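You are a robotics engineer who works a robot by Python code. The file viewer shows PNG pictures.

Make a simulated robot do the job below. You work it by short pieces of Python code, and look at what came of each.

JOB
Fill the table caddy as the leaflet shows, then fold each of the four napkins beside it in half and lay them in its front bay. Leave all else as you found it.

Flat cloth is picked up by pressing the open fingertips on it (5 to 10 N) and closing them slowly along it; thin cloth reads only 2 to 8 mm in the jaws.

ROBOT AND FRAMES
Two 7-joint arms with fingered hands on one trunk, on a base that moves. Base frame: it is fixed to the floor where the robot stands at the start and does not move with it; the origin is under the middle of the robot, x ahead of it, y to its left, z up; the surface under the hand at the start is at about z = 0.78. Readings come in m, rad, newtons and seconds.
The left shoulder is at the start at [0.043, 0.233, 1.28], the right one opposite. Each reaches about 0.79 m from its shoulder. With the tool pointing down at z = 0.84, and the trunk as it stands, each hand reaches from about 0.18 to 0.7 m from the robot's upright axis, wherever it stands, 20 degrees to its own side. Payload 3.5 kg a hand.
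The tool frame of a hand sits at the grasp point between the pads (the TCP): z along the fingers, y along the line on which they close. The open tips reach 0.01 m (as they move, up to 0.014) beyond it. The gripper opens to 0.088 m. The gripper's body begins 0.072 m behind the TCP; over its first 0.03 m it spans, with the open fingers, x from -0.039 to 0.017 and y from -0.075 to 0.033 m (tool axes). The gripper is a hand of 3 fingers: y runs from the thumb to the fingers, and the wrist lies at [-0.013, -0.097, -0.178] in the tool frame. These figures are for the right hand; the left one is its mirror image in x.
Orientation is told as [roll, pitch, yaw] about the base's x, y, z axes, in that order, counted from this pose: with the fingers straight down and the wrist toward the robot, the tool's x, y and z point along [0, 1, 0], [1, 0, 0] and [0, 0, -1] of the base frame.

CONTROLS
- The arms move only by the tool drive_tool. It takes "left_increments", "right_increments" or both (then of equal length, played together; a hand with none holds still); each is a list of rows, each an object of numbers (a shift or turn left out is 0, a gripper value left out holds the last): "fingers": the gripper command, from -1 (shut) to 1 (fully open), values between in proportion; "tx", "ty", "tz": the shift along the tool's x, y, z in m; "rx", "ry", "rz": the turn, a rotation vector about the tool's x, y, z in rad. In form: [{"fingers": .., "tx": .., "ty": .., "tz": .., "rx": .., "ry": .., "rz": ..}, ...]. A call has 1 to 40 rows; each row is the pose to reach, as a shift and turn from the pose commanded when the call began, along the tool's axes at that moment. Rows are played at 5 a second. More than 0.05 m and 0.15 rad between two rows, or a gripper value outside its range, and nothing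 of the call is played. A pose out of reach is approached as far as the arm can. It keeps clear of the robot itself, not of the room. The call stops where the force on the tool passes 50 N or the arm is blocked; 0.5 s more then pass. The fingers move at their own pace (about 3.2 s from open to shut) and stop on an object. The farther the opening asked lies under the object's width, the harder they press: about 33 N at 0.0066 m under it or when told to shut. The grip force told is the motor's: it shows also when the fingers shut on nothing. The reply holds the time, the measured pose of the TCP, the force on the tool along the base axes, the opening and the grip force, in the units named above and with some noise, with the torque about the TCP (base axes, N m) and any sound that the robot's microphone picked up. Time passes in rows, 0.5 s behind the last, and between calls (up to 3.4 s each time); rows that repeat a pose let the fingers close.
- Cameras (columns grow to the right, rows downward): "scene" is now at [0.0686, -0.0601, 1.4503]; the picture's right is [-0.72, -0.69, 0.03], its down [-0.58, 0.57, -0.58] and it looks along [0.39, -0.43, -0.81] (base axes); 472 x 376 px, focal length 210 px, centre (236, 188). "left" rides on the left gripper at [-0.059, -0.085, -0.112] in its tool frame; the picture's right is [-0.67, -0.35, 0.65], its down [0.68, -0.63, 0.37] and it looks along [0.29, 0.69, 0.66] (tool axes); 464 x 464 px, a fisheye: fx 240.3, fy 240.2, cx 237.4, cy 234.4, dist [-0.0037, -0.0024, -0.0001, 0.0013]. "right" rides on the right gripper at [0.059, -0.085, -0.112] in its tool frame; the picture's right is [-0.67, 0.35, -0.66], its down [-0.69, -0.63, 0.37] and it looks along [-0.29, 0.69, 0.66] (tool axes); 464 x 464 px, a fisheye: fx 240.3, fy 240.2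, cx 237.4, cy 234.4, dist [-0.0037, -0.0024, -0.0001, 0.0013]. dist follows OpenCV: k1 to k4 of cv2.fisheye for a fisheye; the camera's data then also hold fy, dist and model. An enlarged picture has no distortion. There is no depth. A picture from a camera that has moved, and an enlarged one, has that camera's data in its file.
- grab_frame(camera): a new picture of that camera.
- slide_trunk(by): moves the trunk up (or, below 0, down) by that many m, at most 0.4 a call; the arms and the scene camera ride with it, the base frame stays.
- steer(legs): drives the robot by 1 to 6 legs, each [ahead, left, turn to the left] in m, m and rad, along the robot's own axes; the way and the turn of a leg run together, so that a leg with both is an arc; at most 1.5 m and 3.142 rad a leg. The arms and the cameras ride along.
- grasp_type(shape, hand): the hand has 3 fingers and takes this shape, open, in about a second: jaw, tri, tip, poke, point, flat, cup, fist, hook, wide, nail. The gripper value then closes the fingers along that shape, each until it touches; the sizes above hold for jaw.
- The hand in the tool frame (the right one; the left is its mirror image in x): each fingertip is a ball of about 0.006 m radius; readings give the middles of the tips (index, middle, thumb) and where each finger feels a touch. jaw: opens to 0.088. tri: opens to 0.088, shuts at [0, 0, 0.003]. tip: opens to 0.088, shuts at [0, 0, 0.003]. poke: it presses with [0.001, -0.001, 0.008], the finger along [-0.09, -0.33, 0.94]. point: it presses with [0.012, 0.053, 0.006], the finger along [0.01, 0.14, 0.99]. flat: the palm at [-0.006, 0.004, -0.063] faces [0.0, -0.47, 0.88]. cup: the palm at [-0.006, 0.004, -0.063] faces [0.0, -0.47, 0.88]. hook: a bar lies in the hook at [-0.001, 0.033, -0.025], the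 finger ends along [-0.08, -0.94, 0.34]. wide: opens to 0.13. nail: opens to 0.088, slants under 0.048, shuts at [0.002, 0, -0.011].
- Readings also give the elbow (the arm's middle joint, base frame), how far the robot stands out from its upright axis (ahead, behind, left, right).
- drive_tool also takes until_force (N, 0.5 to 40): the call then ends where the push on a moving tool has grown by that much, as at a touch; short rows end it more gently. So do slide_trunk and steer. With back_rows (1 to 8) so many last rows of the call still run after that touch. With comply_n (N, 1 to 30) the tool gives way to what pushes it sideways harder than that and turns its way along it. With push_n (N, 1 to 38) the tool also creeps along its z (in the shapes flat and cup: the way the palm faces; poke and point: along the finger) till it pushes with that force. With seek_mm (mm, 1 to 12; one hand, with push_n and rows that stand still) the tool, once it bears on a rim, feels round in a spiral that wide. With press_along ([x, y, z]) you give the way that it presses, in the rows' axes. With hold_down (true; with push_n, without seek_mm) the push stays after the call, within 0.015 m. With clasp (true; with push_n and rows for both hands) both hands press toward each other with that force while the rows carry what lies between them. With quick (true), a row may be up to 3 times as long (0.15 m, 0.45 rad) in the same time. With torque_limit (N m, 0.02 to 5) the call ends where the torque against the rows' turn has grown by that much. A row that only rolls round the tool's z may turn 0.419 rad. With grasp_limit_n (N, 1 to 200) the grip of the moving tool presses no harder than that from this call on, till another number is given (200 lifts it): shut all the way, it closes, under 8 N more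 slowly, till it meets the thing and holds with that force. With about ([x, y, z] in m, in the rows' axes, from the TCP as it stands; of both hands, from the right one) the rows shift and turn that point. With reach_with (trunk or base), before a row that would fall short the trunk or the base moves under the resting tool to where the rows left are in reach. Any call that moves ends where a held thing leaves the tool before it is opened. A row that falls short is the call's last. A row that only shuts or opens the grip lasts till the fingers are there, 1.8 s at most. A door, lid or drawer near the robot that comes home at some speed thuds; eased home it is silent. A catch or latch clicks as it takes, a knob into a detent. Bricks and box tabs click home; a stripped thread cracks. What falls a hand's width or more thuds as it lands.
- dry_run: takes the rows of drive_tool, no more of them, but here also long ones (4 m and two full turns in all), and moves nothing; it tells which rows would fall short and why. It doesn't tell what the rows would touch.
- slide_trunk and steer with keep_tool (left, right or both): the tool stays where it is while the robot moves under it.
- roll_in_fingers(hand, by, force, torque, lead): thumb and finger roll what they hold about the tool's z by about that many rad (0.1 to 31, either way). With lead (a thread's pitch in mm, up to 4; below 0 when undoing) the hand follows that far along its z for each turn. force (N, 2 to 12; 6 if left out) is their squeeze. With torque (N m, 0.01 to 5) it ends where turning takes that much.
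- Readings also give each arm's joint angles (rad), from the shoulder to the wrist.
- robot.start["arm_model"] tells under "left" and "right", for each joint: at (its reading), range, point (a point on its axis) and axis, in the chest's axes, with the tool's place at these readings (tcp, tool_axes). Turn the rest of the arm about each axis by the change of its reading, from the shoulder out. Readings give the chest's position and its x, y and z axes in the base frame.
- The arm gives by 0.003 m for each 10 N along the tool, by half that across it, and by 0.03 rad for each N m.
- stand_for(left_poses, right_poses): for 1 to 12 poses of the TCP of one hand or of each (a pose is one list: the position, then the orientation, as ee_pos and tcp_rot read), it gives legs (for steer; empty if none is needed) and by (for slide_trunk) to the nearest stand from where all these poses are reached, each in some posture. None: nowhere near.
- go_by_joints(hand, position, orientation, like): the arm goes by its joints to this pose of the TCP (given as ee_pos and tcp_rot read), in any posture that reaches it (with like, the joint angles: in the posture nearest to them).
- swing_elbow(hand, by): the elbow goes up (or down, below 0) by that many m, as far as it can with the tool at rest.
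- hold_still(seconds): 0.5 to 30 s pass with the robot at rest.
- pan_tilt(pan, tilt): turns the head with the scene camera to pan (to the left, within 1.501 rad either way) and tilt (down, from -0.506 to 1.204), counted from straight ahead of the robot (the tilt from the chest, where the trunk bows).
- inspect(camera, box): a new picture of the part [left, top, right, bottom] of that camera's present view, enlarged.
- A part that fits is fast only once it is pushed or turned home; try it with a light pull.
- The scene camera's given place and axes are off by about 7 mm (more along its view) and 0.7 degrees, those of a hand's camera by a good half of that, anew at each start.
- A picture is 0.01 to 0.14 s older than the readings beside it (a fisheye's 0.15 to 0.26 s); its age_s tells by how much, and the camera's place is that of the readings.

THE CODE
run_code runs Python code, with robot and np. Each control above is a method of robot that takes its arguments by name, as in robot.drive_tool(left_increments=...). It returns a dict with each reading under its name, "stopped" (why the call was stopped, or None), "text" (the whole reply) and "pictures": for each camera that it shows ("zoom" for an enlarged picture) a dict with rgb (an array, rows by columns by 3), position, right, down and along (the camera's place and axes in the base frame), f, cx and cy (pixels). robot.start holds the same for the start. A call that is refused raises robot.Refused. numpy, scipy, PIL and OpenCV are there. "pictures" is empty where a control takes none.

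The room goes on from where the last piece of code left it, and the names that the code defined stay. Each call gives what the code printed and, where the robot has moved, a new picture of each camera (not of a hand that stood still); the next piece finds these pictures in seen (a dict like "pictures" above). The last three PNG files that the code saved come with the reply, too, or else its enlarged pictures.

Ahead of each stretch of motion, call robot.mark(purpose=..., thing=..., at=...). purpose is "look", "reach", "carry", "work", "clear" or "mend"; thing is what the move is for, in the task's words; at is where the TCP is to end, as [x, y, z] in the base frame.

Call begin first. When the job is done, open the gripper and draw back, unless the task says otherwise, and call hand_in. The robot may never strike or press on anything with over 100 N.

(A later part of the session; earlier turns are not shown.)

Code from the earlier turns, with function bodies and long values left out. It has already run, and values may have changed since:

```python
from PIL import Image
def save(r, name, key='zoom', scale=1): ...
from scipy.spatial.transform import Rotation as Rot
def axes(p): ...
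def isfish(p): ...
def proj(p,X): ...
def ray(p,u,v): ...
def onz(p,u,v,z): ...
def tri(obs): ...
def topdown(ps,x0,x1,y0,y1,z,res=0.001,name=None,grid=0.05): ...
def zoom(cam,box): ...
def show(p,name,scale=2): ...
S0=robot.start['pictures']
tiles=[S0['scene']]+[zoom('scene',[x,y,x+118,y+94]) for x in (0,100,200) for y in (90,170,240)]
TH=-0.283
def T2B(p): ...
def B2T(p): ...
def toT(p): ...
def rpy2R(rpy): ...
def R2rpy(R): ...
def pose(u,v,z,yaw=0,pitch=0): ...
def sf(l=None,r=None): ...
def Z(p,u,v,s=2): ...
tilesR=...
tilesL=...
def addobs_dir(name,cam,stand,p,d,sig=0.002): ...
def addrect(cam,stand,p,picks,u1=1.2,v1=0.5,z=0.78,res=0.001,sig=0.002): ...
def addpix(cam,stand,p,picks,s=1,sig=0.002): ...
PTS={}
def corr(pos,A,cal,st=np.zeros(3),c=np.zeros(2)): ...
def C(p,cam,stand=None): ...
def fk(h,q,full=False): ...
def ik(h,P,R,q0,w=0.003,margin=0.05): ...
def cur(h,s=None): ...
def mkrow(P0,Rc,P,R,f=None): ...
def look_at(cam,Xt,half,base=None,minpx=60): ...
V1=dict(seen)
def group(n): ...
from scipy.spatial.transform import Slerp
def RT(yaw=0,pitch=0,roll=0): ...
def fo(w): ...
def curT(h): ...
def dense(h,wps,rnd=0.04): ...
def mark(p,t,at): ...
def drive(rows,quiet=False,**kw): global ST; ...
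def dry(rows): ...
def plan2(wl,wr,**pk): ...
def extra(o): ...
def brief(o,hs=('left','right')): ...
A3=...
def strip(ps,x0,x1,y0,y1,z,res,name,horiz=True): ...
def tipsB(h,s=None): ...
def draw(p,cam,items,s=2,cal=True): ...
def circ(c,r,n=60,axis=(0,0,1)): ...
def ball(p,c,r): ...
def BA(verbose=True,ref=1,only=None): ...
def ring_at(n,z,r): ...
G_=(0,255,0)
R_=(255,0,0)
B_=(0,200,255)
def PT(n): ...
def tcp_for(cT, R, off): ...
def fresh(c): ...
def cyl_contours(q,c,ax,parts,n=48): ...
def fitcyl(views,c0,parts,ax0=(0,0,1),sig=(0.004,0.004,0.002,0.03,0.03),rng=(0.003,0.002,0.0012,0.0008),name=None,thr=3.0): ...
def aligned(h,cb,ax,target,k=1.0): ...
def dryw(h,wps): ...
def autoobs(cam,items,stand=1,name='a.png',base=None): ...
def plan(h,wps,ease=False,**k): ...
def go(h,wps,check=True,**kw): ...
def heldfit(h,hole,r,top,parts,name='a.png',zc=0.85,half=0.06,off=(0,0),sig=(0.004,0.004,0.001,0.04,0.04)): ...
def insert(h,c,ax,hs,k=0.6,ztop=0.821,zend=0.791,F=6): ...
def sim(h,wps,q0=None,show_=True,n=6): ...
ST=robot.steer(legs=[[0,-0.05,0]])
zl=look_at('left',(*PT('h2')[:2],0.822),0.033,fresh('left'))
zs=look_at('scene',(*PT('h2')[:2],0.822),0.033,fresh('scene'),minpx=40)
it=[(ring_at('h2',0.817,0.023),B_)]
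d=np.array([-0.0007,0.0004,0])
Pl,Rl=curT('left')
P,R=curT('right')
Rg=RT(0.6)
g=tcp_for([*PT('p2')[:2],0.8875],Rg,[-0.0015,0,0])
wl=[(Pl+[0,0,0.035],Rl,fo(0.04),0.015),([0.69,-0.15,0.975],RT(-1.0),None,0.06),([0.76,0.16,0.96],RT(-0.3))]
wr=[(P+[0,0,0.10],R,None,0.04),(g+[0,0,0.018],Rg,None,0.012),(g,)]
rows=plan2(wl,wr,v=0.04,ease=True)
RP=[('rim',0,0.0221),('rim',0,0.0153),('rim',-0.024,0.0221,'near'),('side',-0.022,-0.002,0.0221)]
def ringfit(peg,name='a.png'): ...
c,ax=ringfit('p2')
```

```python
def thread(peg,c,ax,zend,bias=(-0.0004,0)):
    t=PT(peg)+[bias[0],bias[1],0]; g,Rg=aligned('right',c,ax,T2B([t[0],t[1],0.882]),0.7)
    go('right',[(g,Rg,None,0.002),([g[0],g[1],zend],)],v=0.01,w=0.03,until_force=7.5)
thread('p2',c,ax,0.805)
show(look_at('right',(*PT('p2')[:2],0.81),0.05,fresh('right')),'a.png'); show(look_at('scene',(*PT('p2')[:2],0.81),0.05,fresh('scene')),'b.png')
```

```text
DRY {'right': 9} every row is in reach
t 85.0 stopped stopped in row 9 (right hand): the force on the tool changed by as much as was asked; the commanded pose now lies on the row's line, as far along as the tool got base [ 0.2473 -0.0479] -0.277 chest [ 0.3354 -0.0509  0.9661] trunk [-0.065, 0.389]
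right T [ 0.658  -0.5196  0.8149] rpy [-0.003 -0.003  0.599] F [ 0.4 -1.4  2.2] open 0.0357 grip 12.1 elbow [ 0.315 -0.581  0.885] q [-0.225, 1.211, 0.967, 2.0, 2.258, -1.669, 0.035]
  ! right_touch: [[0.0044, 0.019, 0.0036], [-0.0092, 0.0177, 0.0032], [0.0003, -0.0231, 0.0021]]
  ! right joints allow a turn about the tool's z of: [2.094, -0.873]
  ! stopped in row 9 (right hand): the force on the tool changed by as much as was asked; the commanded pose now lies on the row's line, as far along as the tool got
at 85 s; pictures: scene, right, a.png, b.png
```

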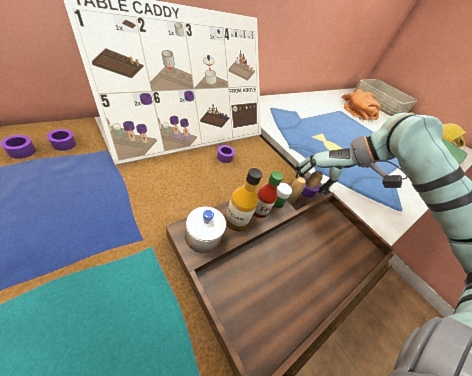

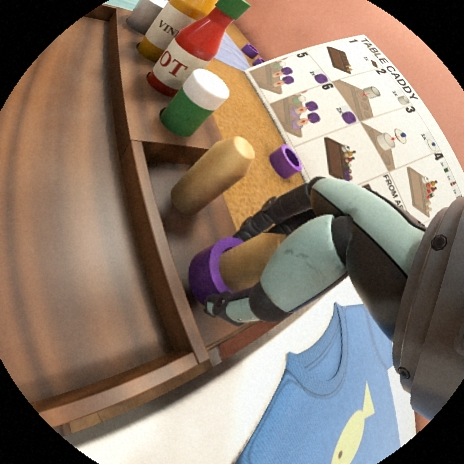

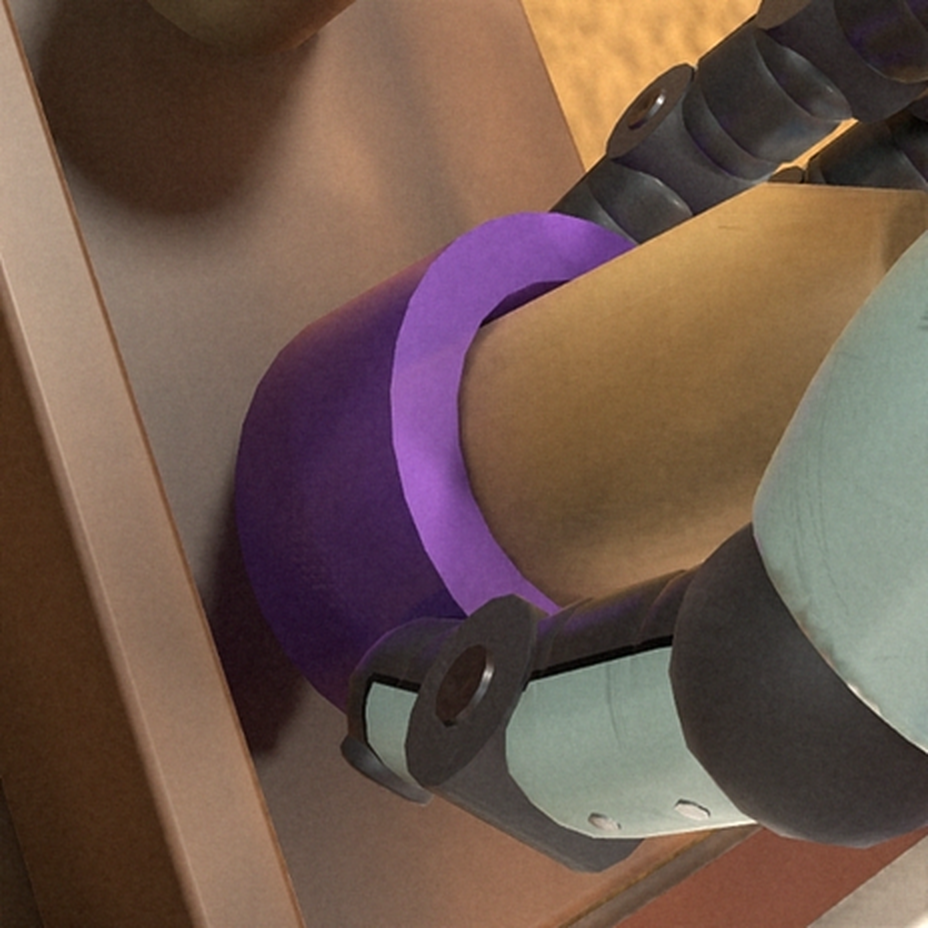

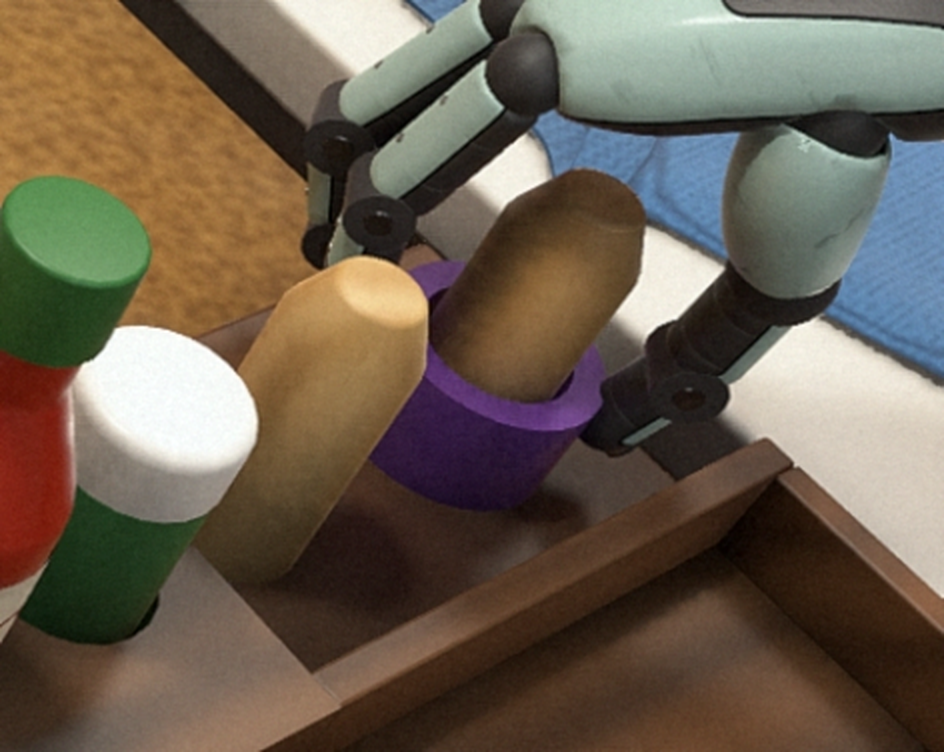

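```python
P,R=curT('right'); mark('clear','first purple ring (leaflet step 5)',P+[0,0,0.07])
drive({'right':[{'fingers':fo(0.049)}]},quiet=True)
Rr=RT(0.5); gr=tcp_for([*PT('rC')[:2],0.8015],Rr,[-0.0015,-0.001,0])
mark('reach','second purple ring (leaflet step 5)',gr)
wr=[(P+[0,0,0.085],R,fo(0.052),0.025),(gr+[-0.015,-0.01,0.085],Rr,fo(0.059),0.045),(gr+[0,0,0.025],Rr,None,0.01),(gr,Rr)]
sim('right',[(w[0],w[1]) for w in wr])
go('right',wr,v=0.04,ease=True)
def ringcheck(n):
    z=look_at('right',PT(n)-[0,0,0.01],0.04,fresh('right')); q=C(z,'right')
    cD,_=fitcyl([q],PTS[n],RP,sig=(0.003,0.003,0.0003,0.001,0.001),rng=(0.002,0.0012,0.0008),name='a.png'); P,R=cur('right'); print(B2T(cD),R.T@(cD-P)); return R.T@(cD-P)
ringcheck('rC')
```

```text
[ 0.658 -0.52   0.9  ] q [-0.29  1.37  1.18  1.91  2.47 -1.79  0.15] err 0.0 elbow [ 0.334 -0.589  0.937] wrist [ 0.584 -0.585  1.077]
[ 0.836 -0.413  0.886] q [-0.22  2.16  0.56  1.64  2.47 -0.91 -0.03] err 0.0 elbow [ 0.478 -0.532  1.096] wrist [ 0.757 -0.47   1.064]
[ 0.851 -0.403  0.826] q [-0.44  2.25  0.58  1.63  2.49 -0.66 -0.17] err 0.0 elbow [ 0.505 -0.518  1.095] wrist [ 0.772 -0.46   1.004]
[ 0.851 -0.403  0.801] q [-0.52  2.27  0.59  1.64  2.48 -0.58 -0.22] err 0.0 elbow [ 0.513 -0.516  1.09 ] wrist [ 0.772 -0.46   0.979]
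DRY {'right': 13} every row is in reach
t 89.2 stopped None base [ 0.2473 -0.0479] -0.277 chest [ 0.3366 -0.0508  0.966 ] trunk [-0.065, 0.389]
right T [ 0.8512 -0.4027  0.8012] rpy [ 0.    -0.003  0.503] F [-0.  -3.1  1.3] open 0.058 grip 0.0 elbow [ 0.508 -0.521  1.088] q [-0.513, 2.253, 0.614, 1.649, 2.445, -0.59, -0.188]
  ! right joints allow a turn about the tool's z of: [0.349, -0.524]
[ 0.8507 -0.4045  0.8038] [-0.0013 -0.0013 -0.0026]
at 89 s; pictures: scene, right, a.png
```

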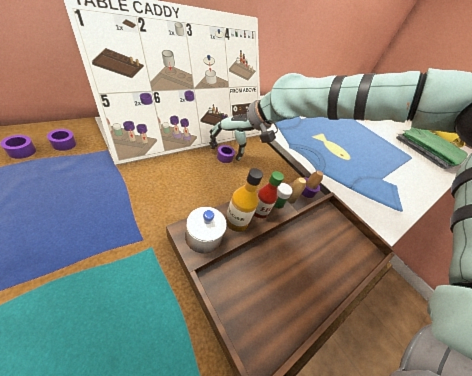

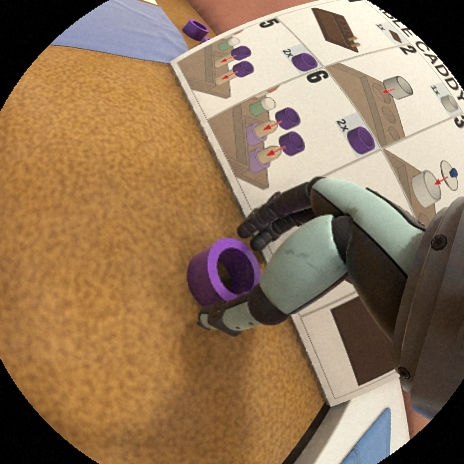

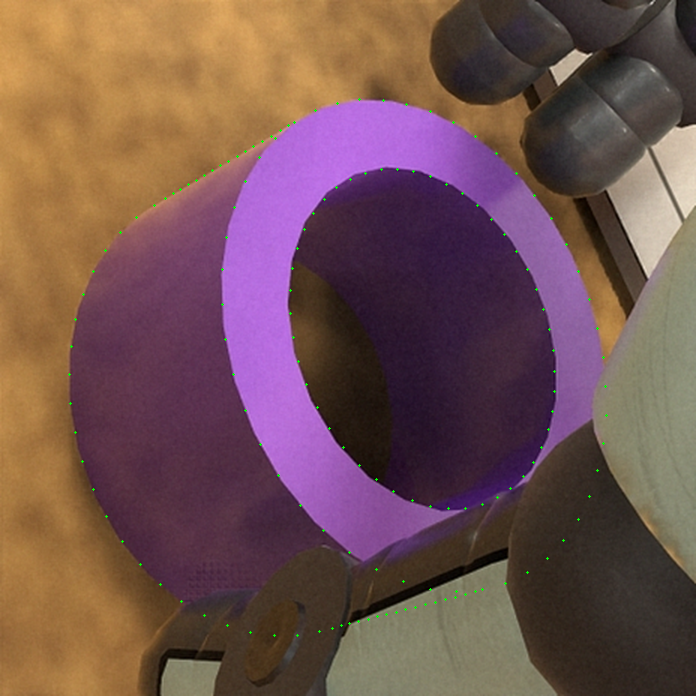

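```python
drive({'right':[{'fingers':-1}]},grasp_limit_n=12,quiet=True)
P,R=curT('right'); Rg=RT(0.55); g=tcp_for([*PT('p1')[:2],0.8875],Rg,[-0.001,-0.0016,0])-[0.0005,0,0]
mark('carry','second purple ring (leaflet step 5)',g-[0,0,0.073])
go('right',[(P+[-0.01,-0.01,0.10],R,None,0.05),(g+[0,0,0.018],Rg,None,0.012),(g,)],v=0.04,ease=True)
c,ax=ringfit('p1')
```

```text
DRY {'right': 11} every row is in reach
t 93.6 stopped None base [ 0.2473 -0.0479] -0.279 chest [ 0.3356 -0.0511  0.9664] trunk [-0.065, 0.389]
right T [ 0.6581 -0.457   0.8881] rpy [0.003 0.002 0.545] F [-0.6 -2.   1.8] open 0.0345 grip 12.3 elbow [ 0.344 -0.591  0.92 ] q [-0.175, 1.353, 1.1, 2.147, 2.351, -1.756, 0.429]
  ! right_touch: [[0.0052, 0.0199, 0.0019], [-0.0081, 0.0184, 0.0031], [0.0002, -0.022, 0.0024]]
  ! right joints allow a turn about the tool's z of: [1.745, -0.698]
ring top [ 0.6568 -0.4578  0.892 ] axis [ 0.01   -0.0053  0.9999] tool [ 0.     -0.0015 -0.0039] peg [ 0.6584 -0.4593  0.859 ]
at 94 s; pictures: scene, right, a.png, b.png, c.png
```

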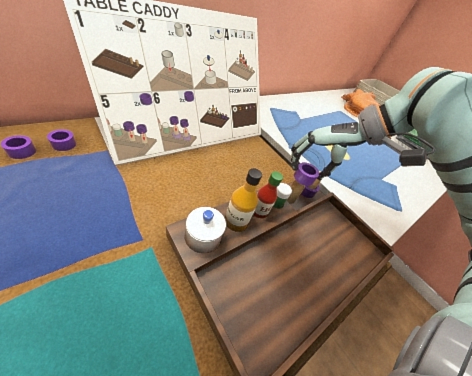

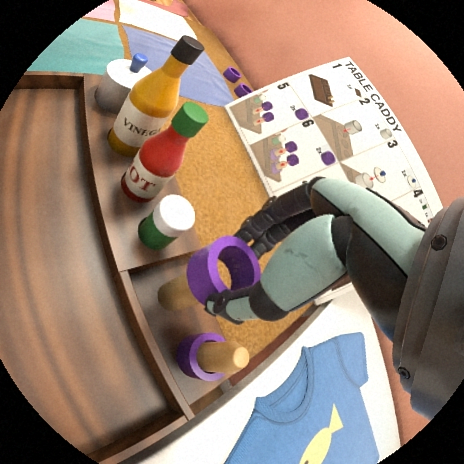

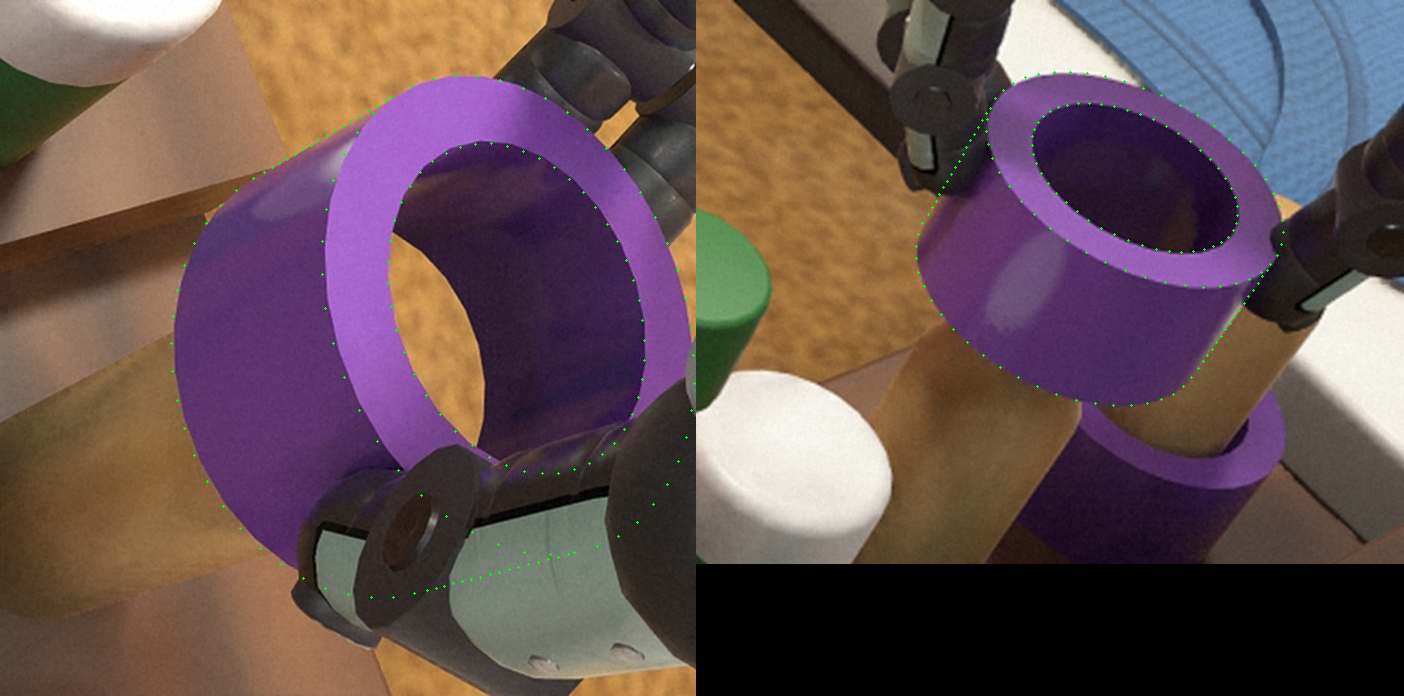

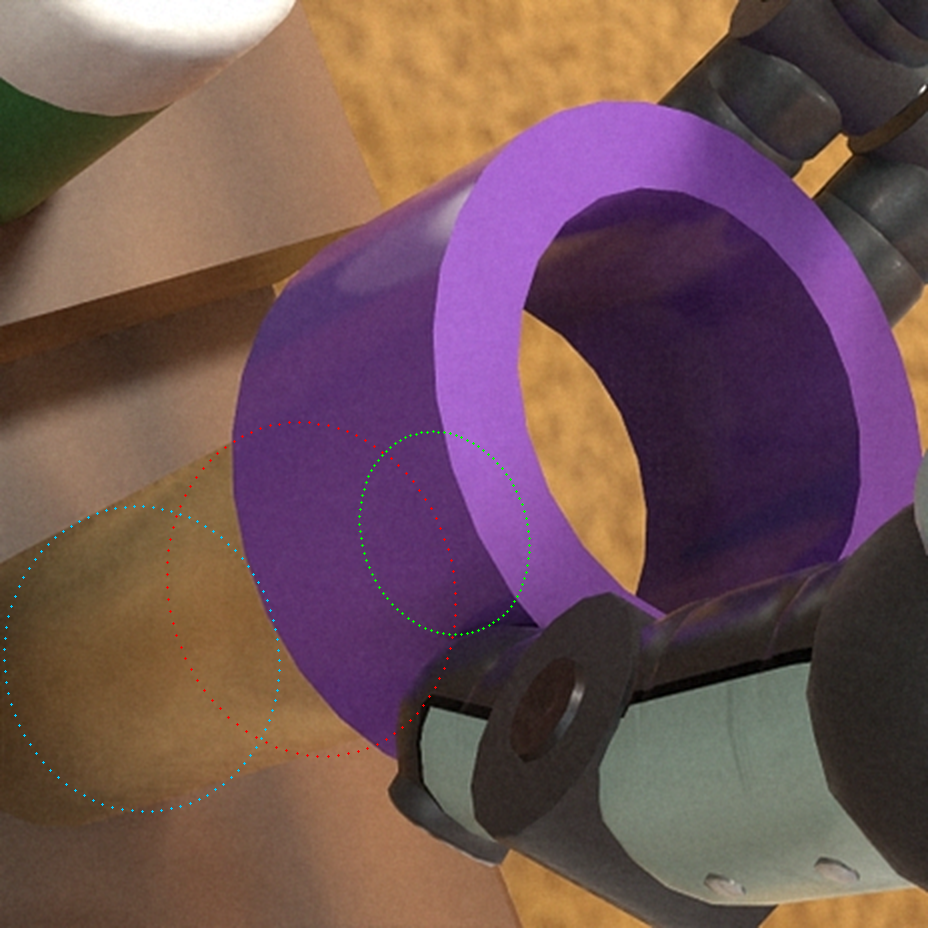

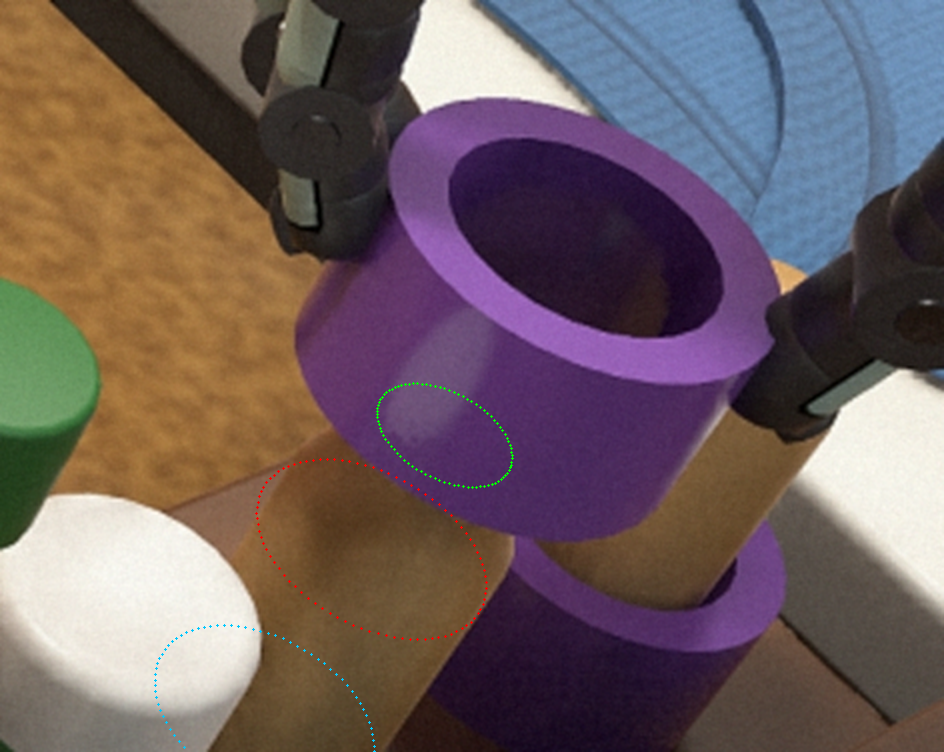

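```python
thread('p1',c,ax,0.808,bias=(-0.0006,0.0004))
show(look_at('right',(*PT('p1')[:2],0.81),0.05,fresh('right')),'a.png')
```

```text
DRY {'right': 9} every row is in reach
t 97.5 stopped stopped in row 9 (right hand): the force on the tool changed by as much as was asked; the commanded pose now lies on the row's line, as far along as the tool got base [ 0.2473 -0.0479] -0.277 chest [ 0.3354 -0.0509  0.9664] trunk [-0.065, 0.389]
right T [ 0.6593 -0.4578  0.8149] rpy [-0.003 -0.002  0.546] F [-1.5 -1.8  4.4] open 0.0351 grip 11.9 elbow [ 0.326 -0.58   0.875] q [-0.154, 1.197, 0.904, 2.218, 2.128, -1.639, 0.309]
  ! right_touch: [[0.0051, 0.0198, 0.0035], [-0.0072, 0.0182, 0.0029], [-0.0004, -0.0229, 0.0035]]
  ! right joints allow a turn about the tool's z of: [1.745, -1.047]
  ! stopped in row 9 (right hand): the force on the tool changed by as much as was asked; the commanded pose now lies on the row's line, as far along as the tool got
at 98 s; pictures: scene, right, a.png
```

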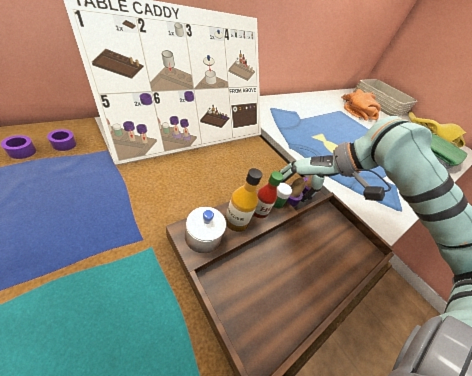

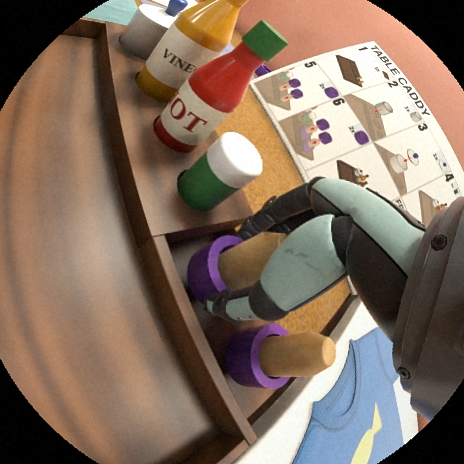

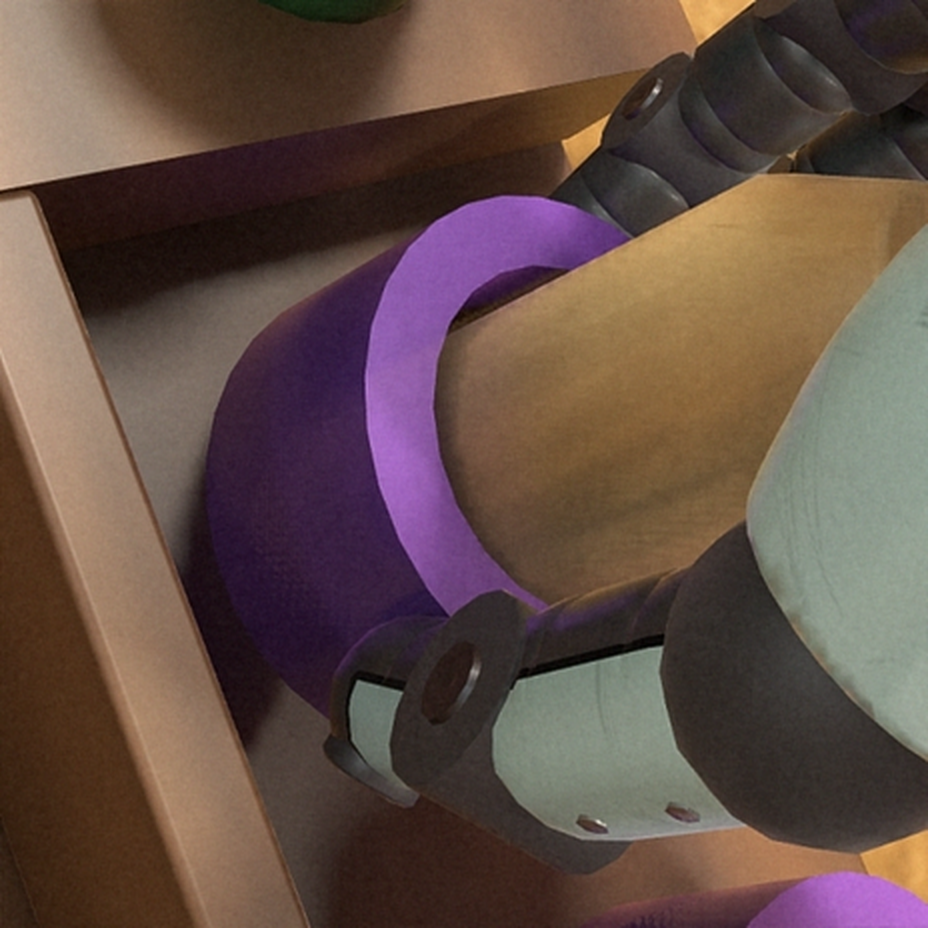

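```python
# leaflet corners from two cameras
a=C(A3['scene2'][0],'scene')
ps=C(S0['scene'],'scene'); pl=C(V1['left'],'left')
for n,u1,u2 in (('TL',(136.5,58),(220,123)),):
    print(n,B2T(tri([(ps,*u1),(pl,*u2)])[0]))
OBST=[(np.array([0.658,-0.298,z]),r) for z,r in((0.83,.022),(0.86,.022),(0.88,.022),(0.91,.011),(0.927,.012))]+[(np.array([0.657,-0.354,z]),r) for z,r in((0.83,.018),(0.86,.018),(0.885,.01),(0.903,.012))]+[(np.array([0.659,-0.229,0.868]),0.01),(np.array([0.659,-0.229,0.83]),0.033),(np.array([0.656,-0.403,0.845]),0.016)]
LEAF=[np.array([0.915+0.11*t,v,0.782+0.27*t]) for t in np.linspace(0,1,10) for v in np.linspace(-0.16,-0.57,15)]
def segd(P,a,b):
    t=np.clip(((P-a)@(b-a))/((b-a)@(b-a)),0,1); return np.linalg.norm(P-(a+t[:,None]*(b-a)),axis=1)
OP=np.array([o[0] for o in OBST]); OR=np.array([o[1] for o in OBST]); LP=np.array(LEAF)
def clear(h,q,cp,A):
    P,R,pts,_=fk(h,q,True); W=lambda x:B2T(A.T@x+cp); sx=1 if h=='right' else -1
    caps={'upper':(W(pts[1]),W(pts[3]),0.055),'fore':(W(pts[3]),W(pts[4]),0.055),'fore2':(W(pts[4]),W(pts[5]),0.045),'hand':(W(pts[5]),W(P+R@[-0.01*sx,-0.02,-0.085]),0.045),'cam':(W(P+R@[0.059*sx,-0.085,-0.12]),W(pts[6]),0.028),'fing':(W(P+R@[0,-0.035,-0.005]),W(P+R@[0,0.035,-0.005]),0.022)}
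    d={k:(segd(OP,a,b)-OR-r).min() for k,(a,b,r) in caps.items()}; dl=min((segd(LP,a,b)-r).min() for a,b,r in caps.values())
    k=min(d,key=d.get); return k,round(float(d[k]),3),round(float(dl),3),W(pts[3]),W(P)
def sim2(h,wps,q0,cp,A,n=8,pr=True):
    q=np.array(q0,float); P,R=fk(h,q); P=A.T@P+cp; R=A.T@R; worst=1
    for p,r in wps:
        p=T2B(p); sl=Slerp([0,1],Rot.from_matrix([R,r])); w=None; em=0
        for t in np.linspace(0,1,n+1)[1:]:
            q,e,pts=ik(h,A@(P+(p-P)*t-cp),A@sl(t).as_matrix(),q); c=clear(h,q,cp,A); em=max(em,e)
            if w is None or c[1]<w[1]: w=c
        P,R=p,r; worst=min(worst,w[1])
        if pr: print(B2T(p).round(3),'q',q.round(2),'err',round(em,3),'elbow',c[3].round(3),'min',w[:3])
    return q,worst
A=np.array(ST['chest axes']); cp0=np.array(ST['chest position'])
for v0 in (0.12,0.2):
    cp=cp0+T2B([0,v0+0.048,0]); print('v0',v0)
    q,e,pts=ik('right',A@(T2B([1.014,-0.082,0.80])-cp),A@RT(0.2),[2.0,0.7,-1.5,1.0,1.6,-1.0,0.9]); print(q,e,clear('right',q,cp,A))
    sim2('right',[([1.0,-0.07,0.90],RT(0.2)),([0.86,-0.10,1.0],RT(0.1)),([0.76,-0.3,1.0],RT(0.1)),([0.658,-0.52,0.96],RT(0.3)),([0.658,-0.52,0.84],RT(0.3)),([0.658,-0.52,0.96],RT(0.3)),([0.76,-0.3,1.0],RT(0.1)),([0.86,-0.10,1.0],RT(0.1)),([1.012,-0.012,0.88],RT(0.2)),([1.012,-0.012,0.80],RT(0.2))],q,cp,A)
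```

```text
TL [ 1.0773 -0.159   1.042 ]
v0 0.12
[ 1.9166  0.9856 -1.4777  1.1567  1.7319 -1.0299  0.7762] 2.4578588949191632e-05 ('upper', 0.024, 0.013, array([ 0.6679, -0.2464,  1.0014]), array([ 1.014, -0.082,  0.8  ]))
[ 1.   -0.07  0.9 ] q [ 2.09  1.02 -1.45  1.18  1.88 -1.25  0.83] err 0.0 elbow [ 0.66  -0.244  1.049] min ('upper', 0.029, 0.015)
[ 0.86 -0.1   1.  ] q [ 2.36  1.41 -1.48  1.76  2.05 -1.57  1.26] err 0.0 elbow [ 0.57  -0.322  1.107] min ('upper', 0.07, 0.036)
[ 0.76 -0.3   1.  ] q [ 2.33  2.02 -1.45  1.87  2.25 -1.61  0.77] err 0.0 elbow [ 0.416 -0.401  1.058] min ('fing', 0.069, 0.174)
[ 0.658 -0.52   0.96 ] q [ 2.38  2.25 -1.64  1.26  2.6  -1.83 -0.16] err 0.0 elbow [ 0.355 -0.406  1.024] min ('fing', 0.063, 0.184)
[ 0.658 -0.52   0.84 ] q [ 2.46  2.37 -2.03  1.41  2.46 -1.43 -0.43] err 0.0 elbow [ 0.329 -0.405  0.991] min ('fing', 0.074, 0.21)
[ 0.658 -0.52   0.96 ] q [ 2.37  2.25 -1.64  1.26  2.6  -1.82 -0.16] err 0.0 elbow [ 0.355 -0.406  1.025] min ('fing', 0.075, 0.215)
[ 0.76 -0.3   1.  ] q [ 2.3   2.02 -1.42  1.87  2.25 -1.6   0.77] err 0.0 elbow [ 0.416 -0.401  1.058] min ('fing', 0.063, 0.184)
[ 0.86 -0.1   1.  ] q [ 2.33  1.41 -1.43  1.76  2.05 -1.59  1.27] err 0.0 elbow [ 0.573 -0.322  1.103] min ('fing', 0.079, 0.162)
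[ 1.012 -0.012  0.88 ] q [ 2.07  0.86 -1.42  1.09  1.8  -1.25  0.9 ] err 0.0 elbow [ 0.68  -0.201  1.035] min ('upper', 0.074, 0.08)
[ 1.012 -0.012  0.8  ] q [ 1.95  0.85 -1.46  1.14  1.66 -1.09  0.94] err 0.0 elbow [ 0.684 -0.207  0.999] min ('upper', 0.052, 0.082)
v0 0.2
[ 1.8535  1.1067 -1.4345  1.1092  1.8399 -1.0021  0.5423] 1.1008885418676476e-05 ('fore', 0.053, 0.013, array([ 0.6485, -0.2007,  0.9971]), array([ 1.014, -0.082,  0.8  ]))
[ 1.   -0.07  0.9 ] q [ 2.03  1.15 -1.42  1.14  1.95 -1.23  0.63] err 0.0 elbow [ 0.64  -0.2    1.043] min ('fore', 0.056, 0.015)
[ 0.86 -0.1   1.  ] q [ 2.28  1.57 -1.42  1.71  2.09 -1.55  1.04] err 0.0 elbow [ 0.538 -0.274  1.089] min ('upper', 0.086, 0.036)
[ 0.76 -0.3   1.  ] q [ 2.24  2.06 -1.43  1.63  2.32 -1.6   0.48] err 0.0 elbow [ 0.405 -0.323  1.055] min ('fing', 0.069, 0.174)
[ 0.658 -0.52   0.96 ] q [ 2.43  1.96 -1.85  0.56  2.81 -1.99 -0.49] err 0.0 elbow [ 0.436 -0.32   1.055] min ('fing', 0.063, 0.184)
[ 0.658 -0.52   0.84 ] q [ 2.6   2.12 -2.36  0.83  2.81 -1.55 -0.77] err 0.0 elbow [ 0.398 -0.33   1.016] min ('fing', 0.074, 0.21)
[ 0.658 -0.52   0.96 ] q [ 2.6   1.96 -1.99  0.55  2.78 -2.   -0.48] err 0.0 elbow [ 0.436 -0.32   1.054] min ('fing', 0.075, 0.215)
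[ 0.76 -0.3   1.  ] q [ 2.61  2.06 -1.75  1.63  2.28 -1.66  0.52] err 0.0 elbow [ 0.411 -0.325  1.044] min ('fing', 0.063, 0.184)
[ 0.86 -0.1   1.  ] q [ 2.56  1.57 -1.78  1.71  2.11 -1.42  0.98] err 0.0 elbow [ 0.526 -0.268  1.114] min ('fing', 0.079, 0.162)
[ 1.012 -0.012  0.88 ] q [ 2.19  1.02 -1.75  1.12  2.03 -1.04  0.67] err 0.0 elbow [ 0.656 -0.159  1.067] min ('upper', 0.128, 0.08)
[ 1.012 -0.012  0.8  ] q [ 2.08  1.   -1.79  1.17  1.88 -0.85  0.71] err 0.0 elbow [ 0.664 -0.162  1.035] min ('upper', 0.107, 0.082)
at 98 s; pictures: none, as the robot has not moved
```

```python
LP=np.array([[0.915+0.162*t,v,0.782+0.26*t] for t in np.linspace(0,1,12) for v in np.linspace(-0.159,-0.57,15)])
P,R=curT('right')
q1,_=sim2('right',[(P+[0,0,0.09],R),([0.78,-0.46,1.0],RT(0.3))],ST['right_joint angles'],cp0,A)
cp=cp0+T2B([0,0.208,0])
hov=np.array([1.005,-0.078,0.87]); Rh=RT(-0.05)
for seed in ([2.1,1.1,-1.6,1.2,2.0,-1.1,0.8],[2.3,1.1,-1.9,1.2,2.0,-1.0,0.8]):
    q2,e,_=ik('right',A@(T2B(hov)-cp),A@Rh,seed); print(q2,e)
    for t in np.linspace(0,1,11):
        q=q1+(q2-q1)*t; c=clear('right',q,cp,A); Rq=A.T@fk('right',q)[1]; print(round(t,1),c[:3],'el',c[3].round(3),'tcp',c[4].round(3),(R2rpy(Rq)-[0,0,TH]).round(2))
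```

```text
[ 0.659 -0.458  0.905] q [-0.19  1.39  1.14  2.11  2.38 -1.76  0.42] err 0.0 elbow [ 0.348 -0.589  0.933] min ('fing', 0.008, 0.214)
[ 0.78 -0.46  1.  ] q [-0.14  1.92  0.99  1.62  2.37 -1.57  0.51] err 0.0 elbow [ 0.437 -0.564  1.06 ] min ('fing', 0.058, 0.231)
[ 2.1667  1.0702 -1.7175  1.2145  1.8344 -1.1358  1.0615] 1.4246892978285138e-06
0.0 ('fing', 0.089, 0.182) el [ 0.437 -0.356  1.06 ] tcp [ 0.78  -0.252  1.   ] [-0.  -0.   0.3]
0.1 ('fing', 0.076, 0.162) el [ 0.432 -0.365  1.036] tcp [ 0.789 -0.289  0.977] [ 0.11 -0.02  0.14]
0.2 ('fing', 0.079, 0.132) el [ 0.437 -0.371  1.008] tcp [ 0.803 -0.309  0.944] [ 0.22 -0.02  0.03]
0.3 ('fore2', 0.085, 0.093) el [ 0.455 -0.372  0.982] tcp [ 0.824 -0.309  0.906] [ 0.32  0.02 -0.05]
0.4 ('fore2', 0.046, 0.051) el [ 0.481 -0.366  0.962] tcp [ 0.852 -0.29   0.87 ] [ 0.4   0.07 -0.09]
0.5 ('fore', 0.013, 0.01) el [ 0.515 -0.353  0.95 ] tcp [ 0.882 -0.254  0.84 ] [ 0.44  0.12 -0.09]
0.6 ('fore', -0.014, -0.01) el [ 0.553 -0.334  0.949] tcp [ 0.911 -0.208  0.819] [ 0.44  0.15 -0.07]
0.7 ('fore', -0.027, -0.011) el [ 0.589 -0.309  0.961] tcp [ 0.938 -0.16   0.811] [ 0.39  0.17 -0.05]
0.8 ('fore', -0.003, -0.016) el [ 0.619 -0.279  0.985] tcp [ 0.961 -0.119  0.814] [ 0.29  0.15 -0.04]
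0.9 ('fore', 0.041, 0.007) el [ 0.641 -0.246  1.02 ] tcp [ 0.983 -0.09   0.833] [ 0.16  0.1  -0.04]
1.0 ('upper', 0.094, 0.035) el [ 0.65  -0.213  1.063] tcp [ 1.005 -0.078  0.87 ] [-0.   -0.   -0.05]
[ 2.3006  1.0404 -1.9708  1.212   1.9465 -0.9968  1.0136] 4.152591281070959e-05
0.0 ('fing', 0.089, 0.182) el [ 0.437 -0.356  1.06 ] tcp [ 0.78  -0.252  1.   ] [-0.  -0.   0.3]
0.1 ('fing', 0.075, 0.16) el [ 0.432 -0.366  1.034] tcp [ 0.789 -0.286  0.973] [ 0.13 -0.02  0.15]
0.2 ('fing', 0.079, 0.126) el [ 0.439 -0.371  1.006] tcp [ 0.805 -0.302  0.936] [ 0.26 -0.01  0.03]
0.3 ('fore2', 0.075, 0.084) el [ 0.458 -0.371  0.979] tcp [ 0.829 -0.297  0.895] [ 0.38  0.03 -0.04]
0.4 ('fore2', 0.034, 0.037) el [ 0.488 -0.364  0.959] tcp [ 0.858 -0.27   0.857] [ 0.46  0.09 -0.06]
0.5 ('fore', 0.002, 0.003) el [ 0.525 -0.349  0.949] tcp [ 0.887 -0.227  0.826] [ 0.51  0.14 -0.05]
0.6 ('fore', -0.024, -0.012) el [ 0.563 -0.327  0.952] tcp [ 0.915 -0.176  0.806] [ 0.5   0.18 -0.02]
0.7 ('fore', -0.024, -0.009) el [ 0.599 -0.299  0.969] tcp [ 0.938 -0.128  0.798] [ 0.44  0.2  -0.  ]
0.8 ('fore', 0.013, -0.008) el [ 0.628 -0.268  0.999] tcp [ 0.959 -0.092  0.802] [0.32 0.18 0.  ]
0.9 ('fore', 0.064, 0.019) el [ 0.645 -0.234  1.04 ] tcp [ 0.981 -0.074  0.824] [ 0.17  0.12 -0.02]
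1.0 ('upper', 0.122, 0.035) el [ 0.647 -0.2    1.088] tcp [ 1.005 -0.078  0.87 ] [ 0.   -0.   -0.05]
at 98 s; pictures: none, as the robot has not moved
```

```python
def jpath(q1,q2,cp,n=10):
    for t in np.linspace(0,1,n+1):
        q=q1+(q2-q1)*t; c=clear('right',q,cp,A); Rq=A.T@fk('right',q)[1]; print(round(t,1),c[:3],'el',c[3].round(3),'tcp',c[4].round(3),(R2rpy(Rq)-[0,0,TH]).round(2))
q1,_=sim2('right',[(P+[0,0,0.08],R),([0.72,-0.48,0.98],RT(0.3))],ST['right_joint angles'],cp0,A)
for tgt,Rh in (([0.78,-0.44,1.04],RT(0.1)),([0.82,-0.40,1.05],RT(0.0))):
  for seed in ([2.2,1.9,-1.35,1.7,2.3,-1.6,0.6],):
    q2,e,_=ik('right',A@(T2B(tgt)-cp0),A@Rh,seed); print(q2,e); jpath(q1,q2,cp0)
```

```text
[ 0.659 -0.458  0.895] q [-0.19  1.37  1.11  2.13  2.35 -1.74  0.41] err 0.0 elbow [ 0.345 -0.589  0.926] min ('fing', 0.008, 0.213)
[ 0.72 -0.48  0.98] q [-0.18  1.68  1.16  1.82  2.36 -1.76  0.61] err 0.0 elbow [ 0.396 -0.585  1.005] min ('fing', 0.048, 0.231)
[ 2.2808  1.8732 -1.2853  1.7637  2.3    -1.7492  0.8978] 1.0617727759710483e-06
0.0 ('fing', 0.127, 0.223) el [ 0.396 -0.585  1.005] tcp [ 0.72 -0.48  0.98] [-0.  -0.   0.3]
0.1 ('fing', 0.117, 0.208) el [ 0.416 -0.584  1.002] tcp [ 0.735 -0.464  0.975] [0.02 0.01 0.32]
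0.2 ('fing', 0.11, 0.197) el [ 0.433 -0.581  1.004] tcp [ 0.748 -0.45   0.974] [0.03 0.01 0.33]
0.3 ('fing', 0.108, 0.187) el [ 0.448 -0.577  1.01 ] tcp [ 0.76  -0.437  0.977] [0.02 0.02 0.33]
0.4 ('fing', 0.11, 0.182) el [ 0.46  -0.573  1.019] tcp [ 0.769 -0.428  0.983] [0.01 0.03 0.33]
0.5 ('fing', 0.116, 0.181) el [ 0.468 -0.568  1.03 ] tcp [ 0.776 -0.422  0.991] [-0.    0.03  0.31]
0.6 ('fing', 0.124, 0.181) el [ 0.471 -0.565  1.042] tcp [ 0.781 -0.42   1.001] [-0.01  0.03  0.28]
0.7 ('fing', 0.132, 0.184) el [ 0.471 -0.562  1.053] tcp [ 0.784 -0.421  1.012] [-0.02  0.03  0.24]
0.8 ('fing', 0.141, 0.189) el [ 0.468 -0.56   1.062] tcp [ 0.784 -0.426  1.023] [-0.03  0.02  0.2 ]
0.9 ('fing', 0.149, 0.196) el [ 0.463 -0.559  1.069] tcp [ 0.783 -0.432  1.032] [-0.02  0.01  0.15]
1.0 ('fing', 0.156, 0.203) el [ 0.456 -0.559  1.074] tcp [ 0.78 -0.44  1.04] [-0.  -0.   0.1]
[ 2.3126  1.6888 -1.2986  1.6921  2.2133 -1.8002  1.1156] 7.9897670362352e-05
0.0 ('fing', 0.127, 0.223) el [ 0.396 -0.585  1.005] tcp [ 0.72 -0.48  0.98] [-0.  -0.   0.3]
0.1 ('fing', 0.119, 0.206) el [ 0.414 -0.585  0.997] tcp [ 0.735 -0.47   0.973] [0.04 0.   0.29]
0.2 ('fing', 0.113, 0.191) el [ 0.433 -0.583  0.993] tcp [ 0.75  -0.458  0.969] [0.07 0.01 0.27]
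0.3 ('fing', 0.11, 0.178) el [ 0.452 -0.579  0.994] tcp [ 0.765 -0.445  0.968] [0.09 0.01 0.26]
0.4 ('fing', 0.11, 0.166) el [ 0.469 -0.574  0.999] tcp [ 0.78  -0.431  0.972] [0.1  0.02 0.25]
0.5 ('fing', 0.115, 0.16) el [ 0.485 -0.568  1.009] tcp [ 0.792 -0.418  0.978] [0.1  0.03 0.23]
0.6 ('fing', 0.123, 0.155) el [ 0.497 -0.562  1.022] tcp [ 0.803 -0.408  0.988] [0.09 0.04 0.2 ]
0.7 ('fing', 0.133, 0.155) el [ 0.506 -0.555  1.037] tcp [ 0.811 -0.4    1.   ] [0.07 0.04 0.17]
0.8 ('fing', 0.144, 0.157) el [ 0.51  -0.549  1.054] tcp [ 0.817 -0.396  1.015] [0.04 0.03 0.12]
0.9 ('fing', 0.157, 0.164) el [ 0.51  -0.543  1.072] tcp [ 0.82  -0.396  1.032] [0.02 0.02 0.07]
1.0 ('fing', 0.17, 0.173) el [ 0.505 -0.538  1.089] tcp [ 0.82 -0.4   1.05] [-0. -0.  0.]
at 98 s; pictures: none, as the robot has not moved
```

```python
ts=[toT(C(t,'scene',0)) for t in tiles]
topdown(ts,0.25,0.75,-0.7,0.6,0.0,0.001,'a.png')
topdown([toT(C(t,'right',0)) for t in [S0['right']]+tilesR],0.0,0.75,-0.7,0.6,0.0,0.001,'b.png')
topdown([C(t,'left',0) for t in [S0['left']]+tilesL],-0.1,0.45,-0.4,0.4,0.08,0.001,'c.png')
```

```text
at 98 s; pictures: a.png, b.png, c.png
```

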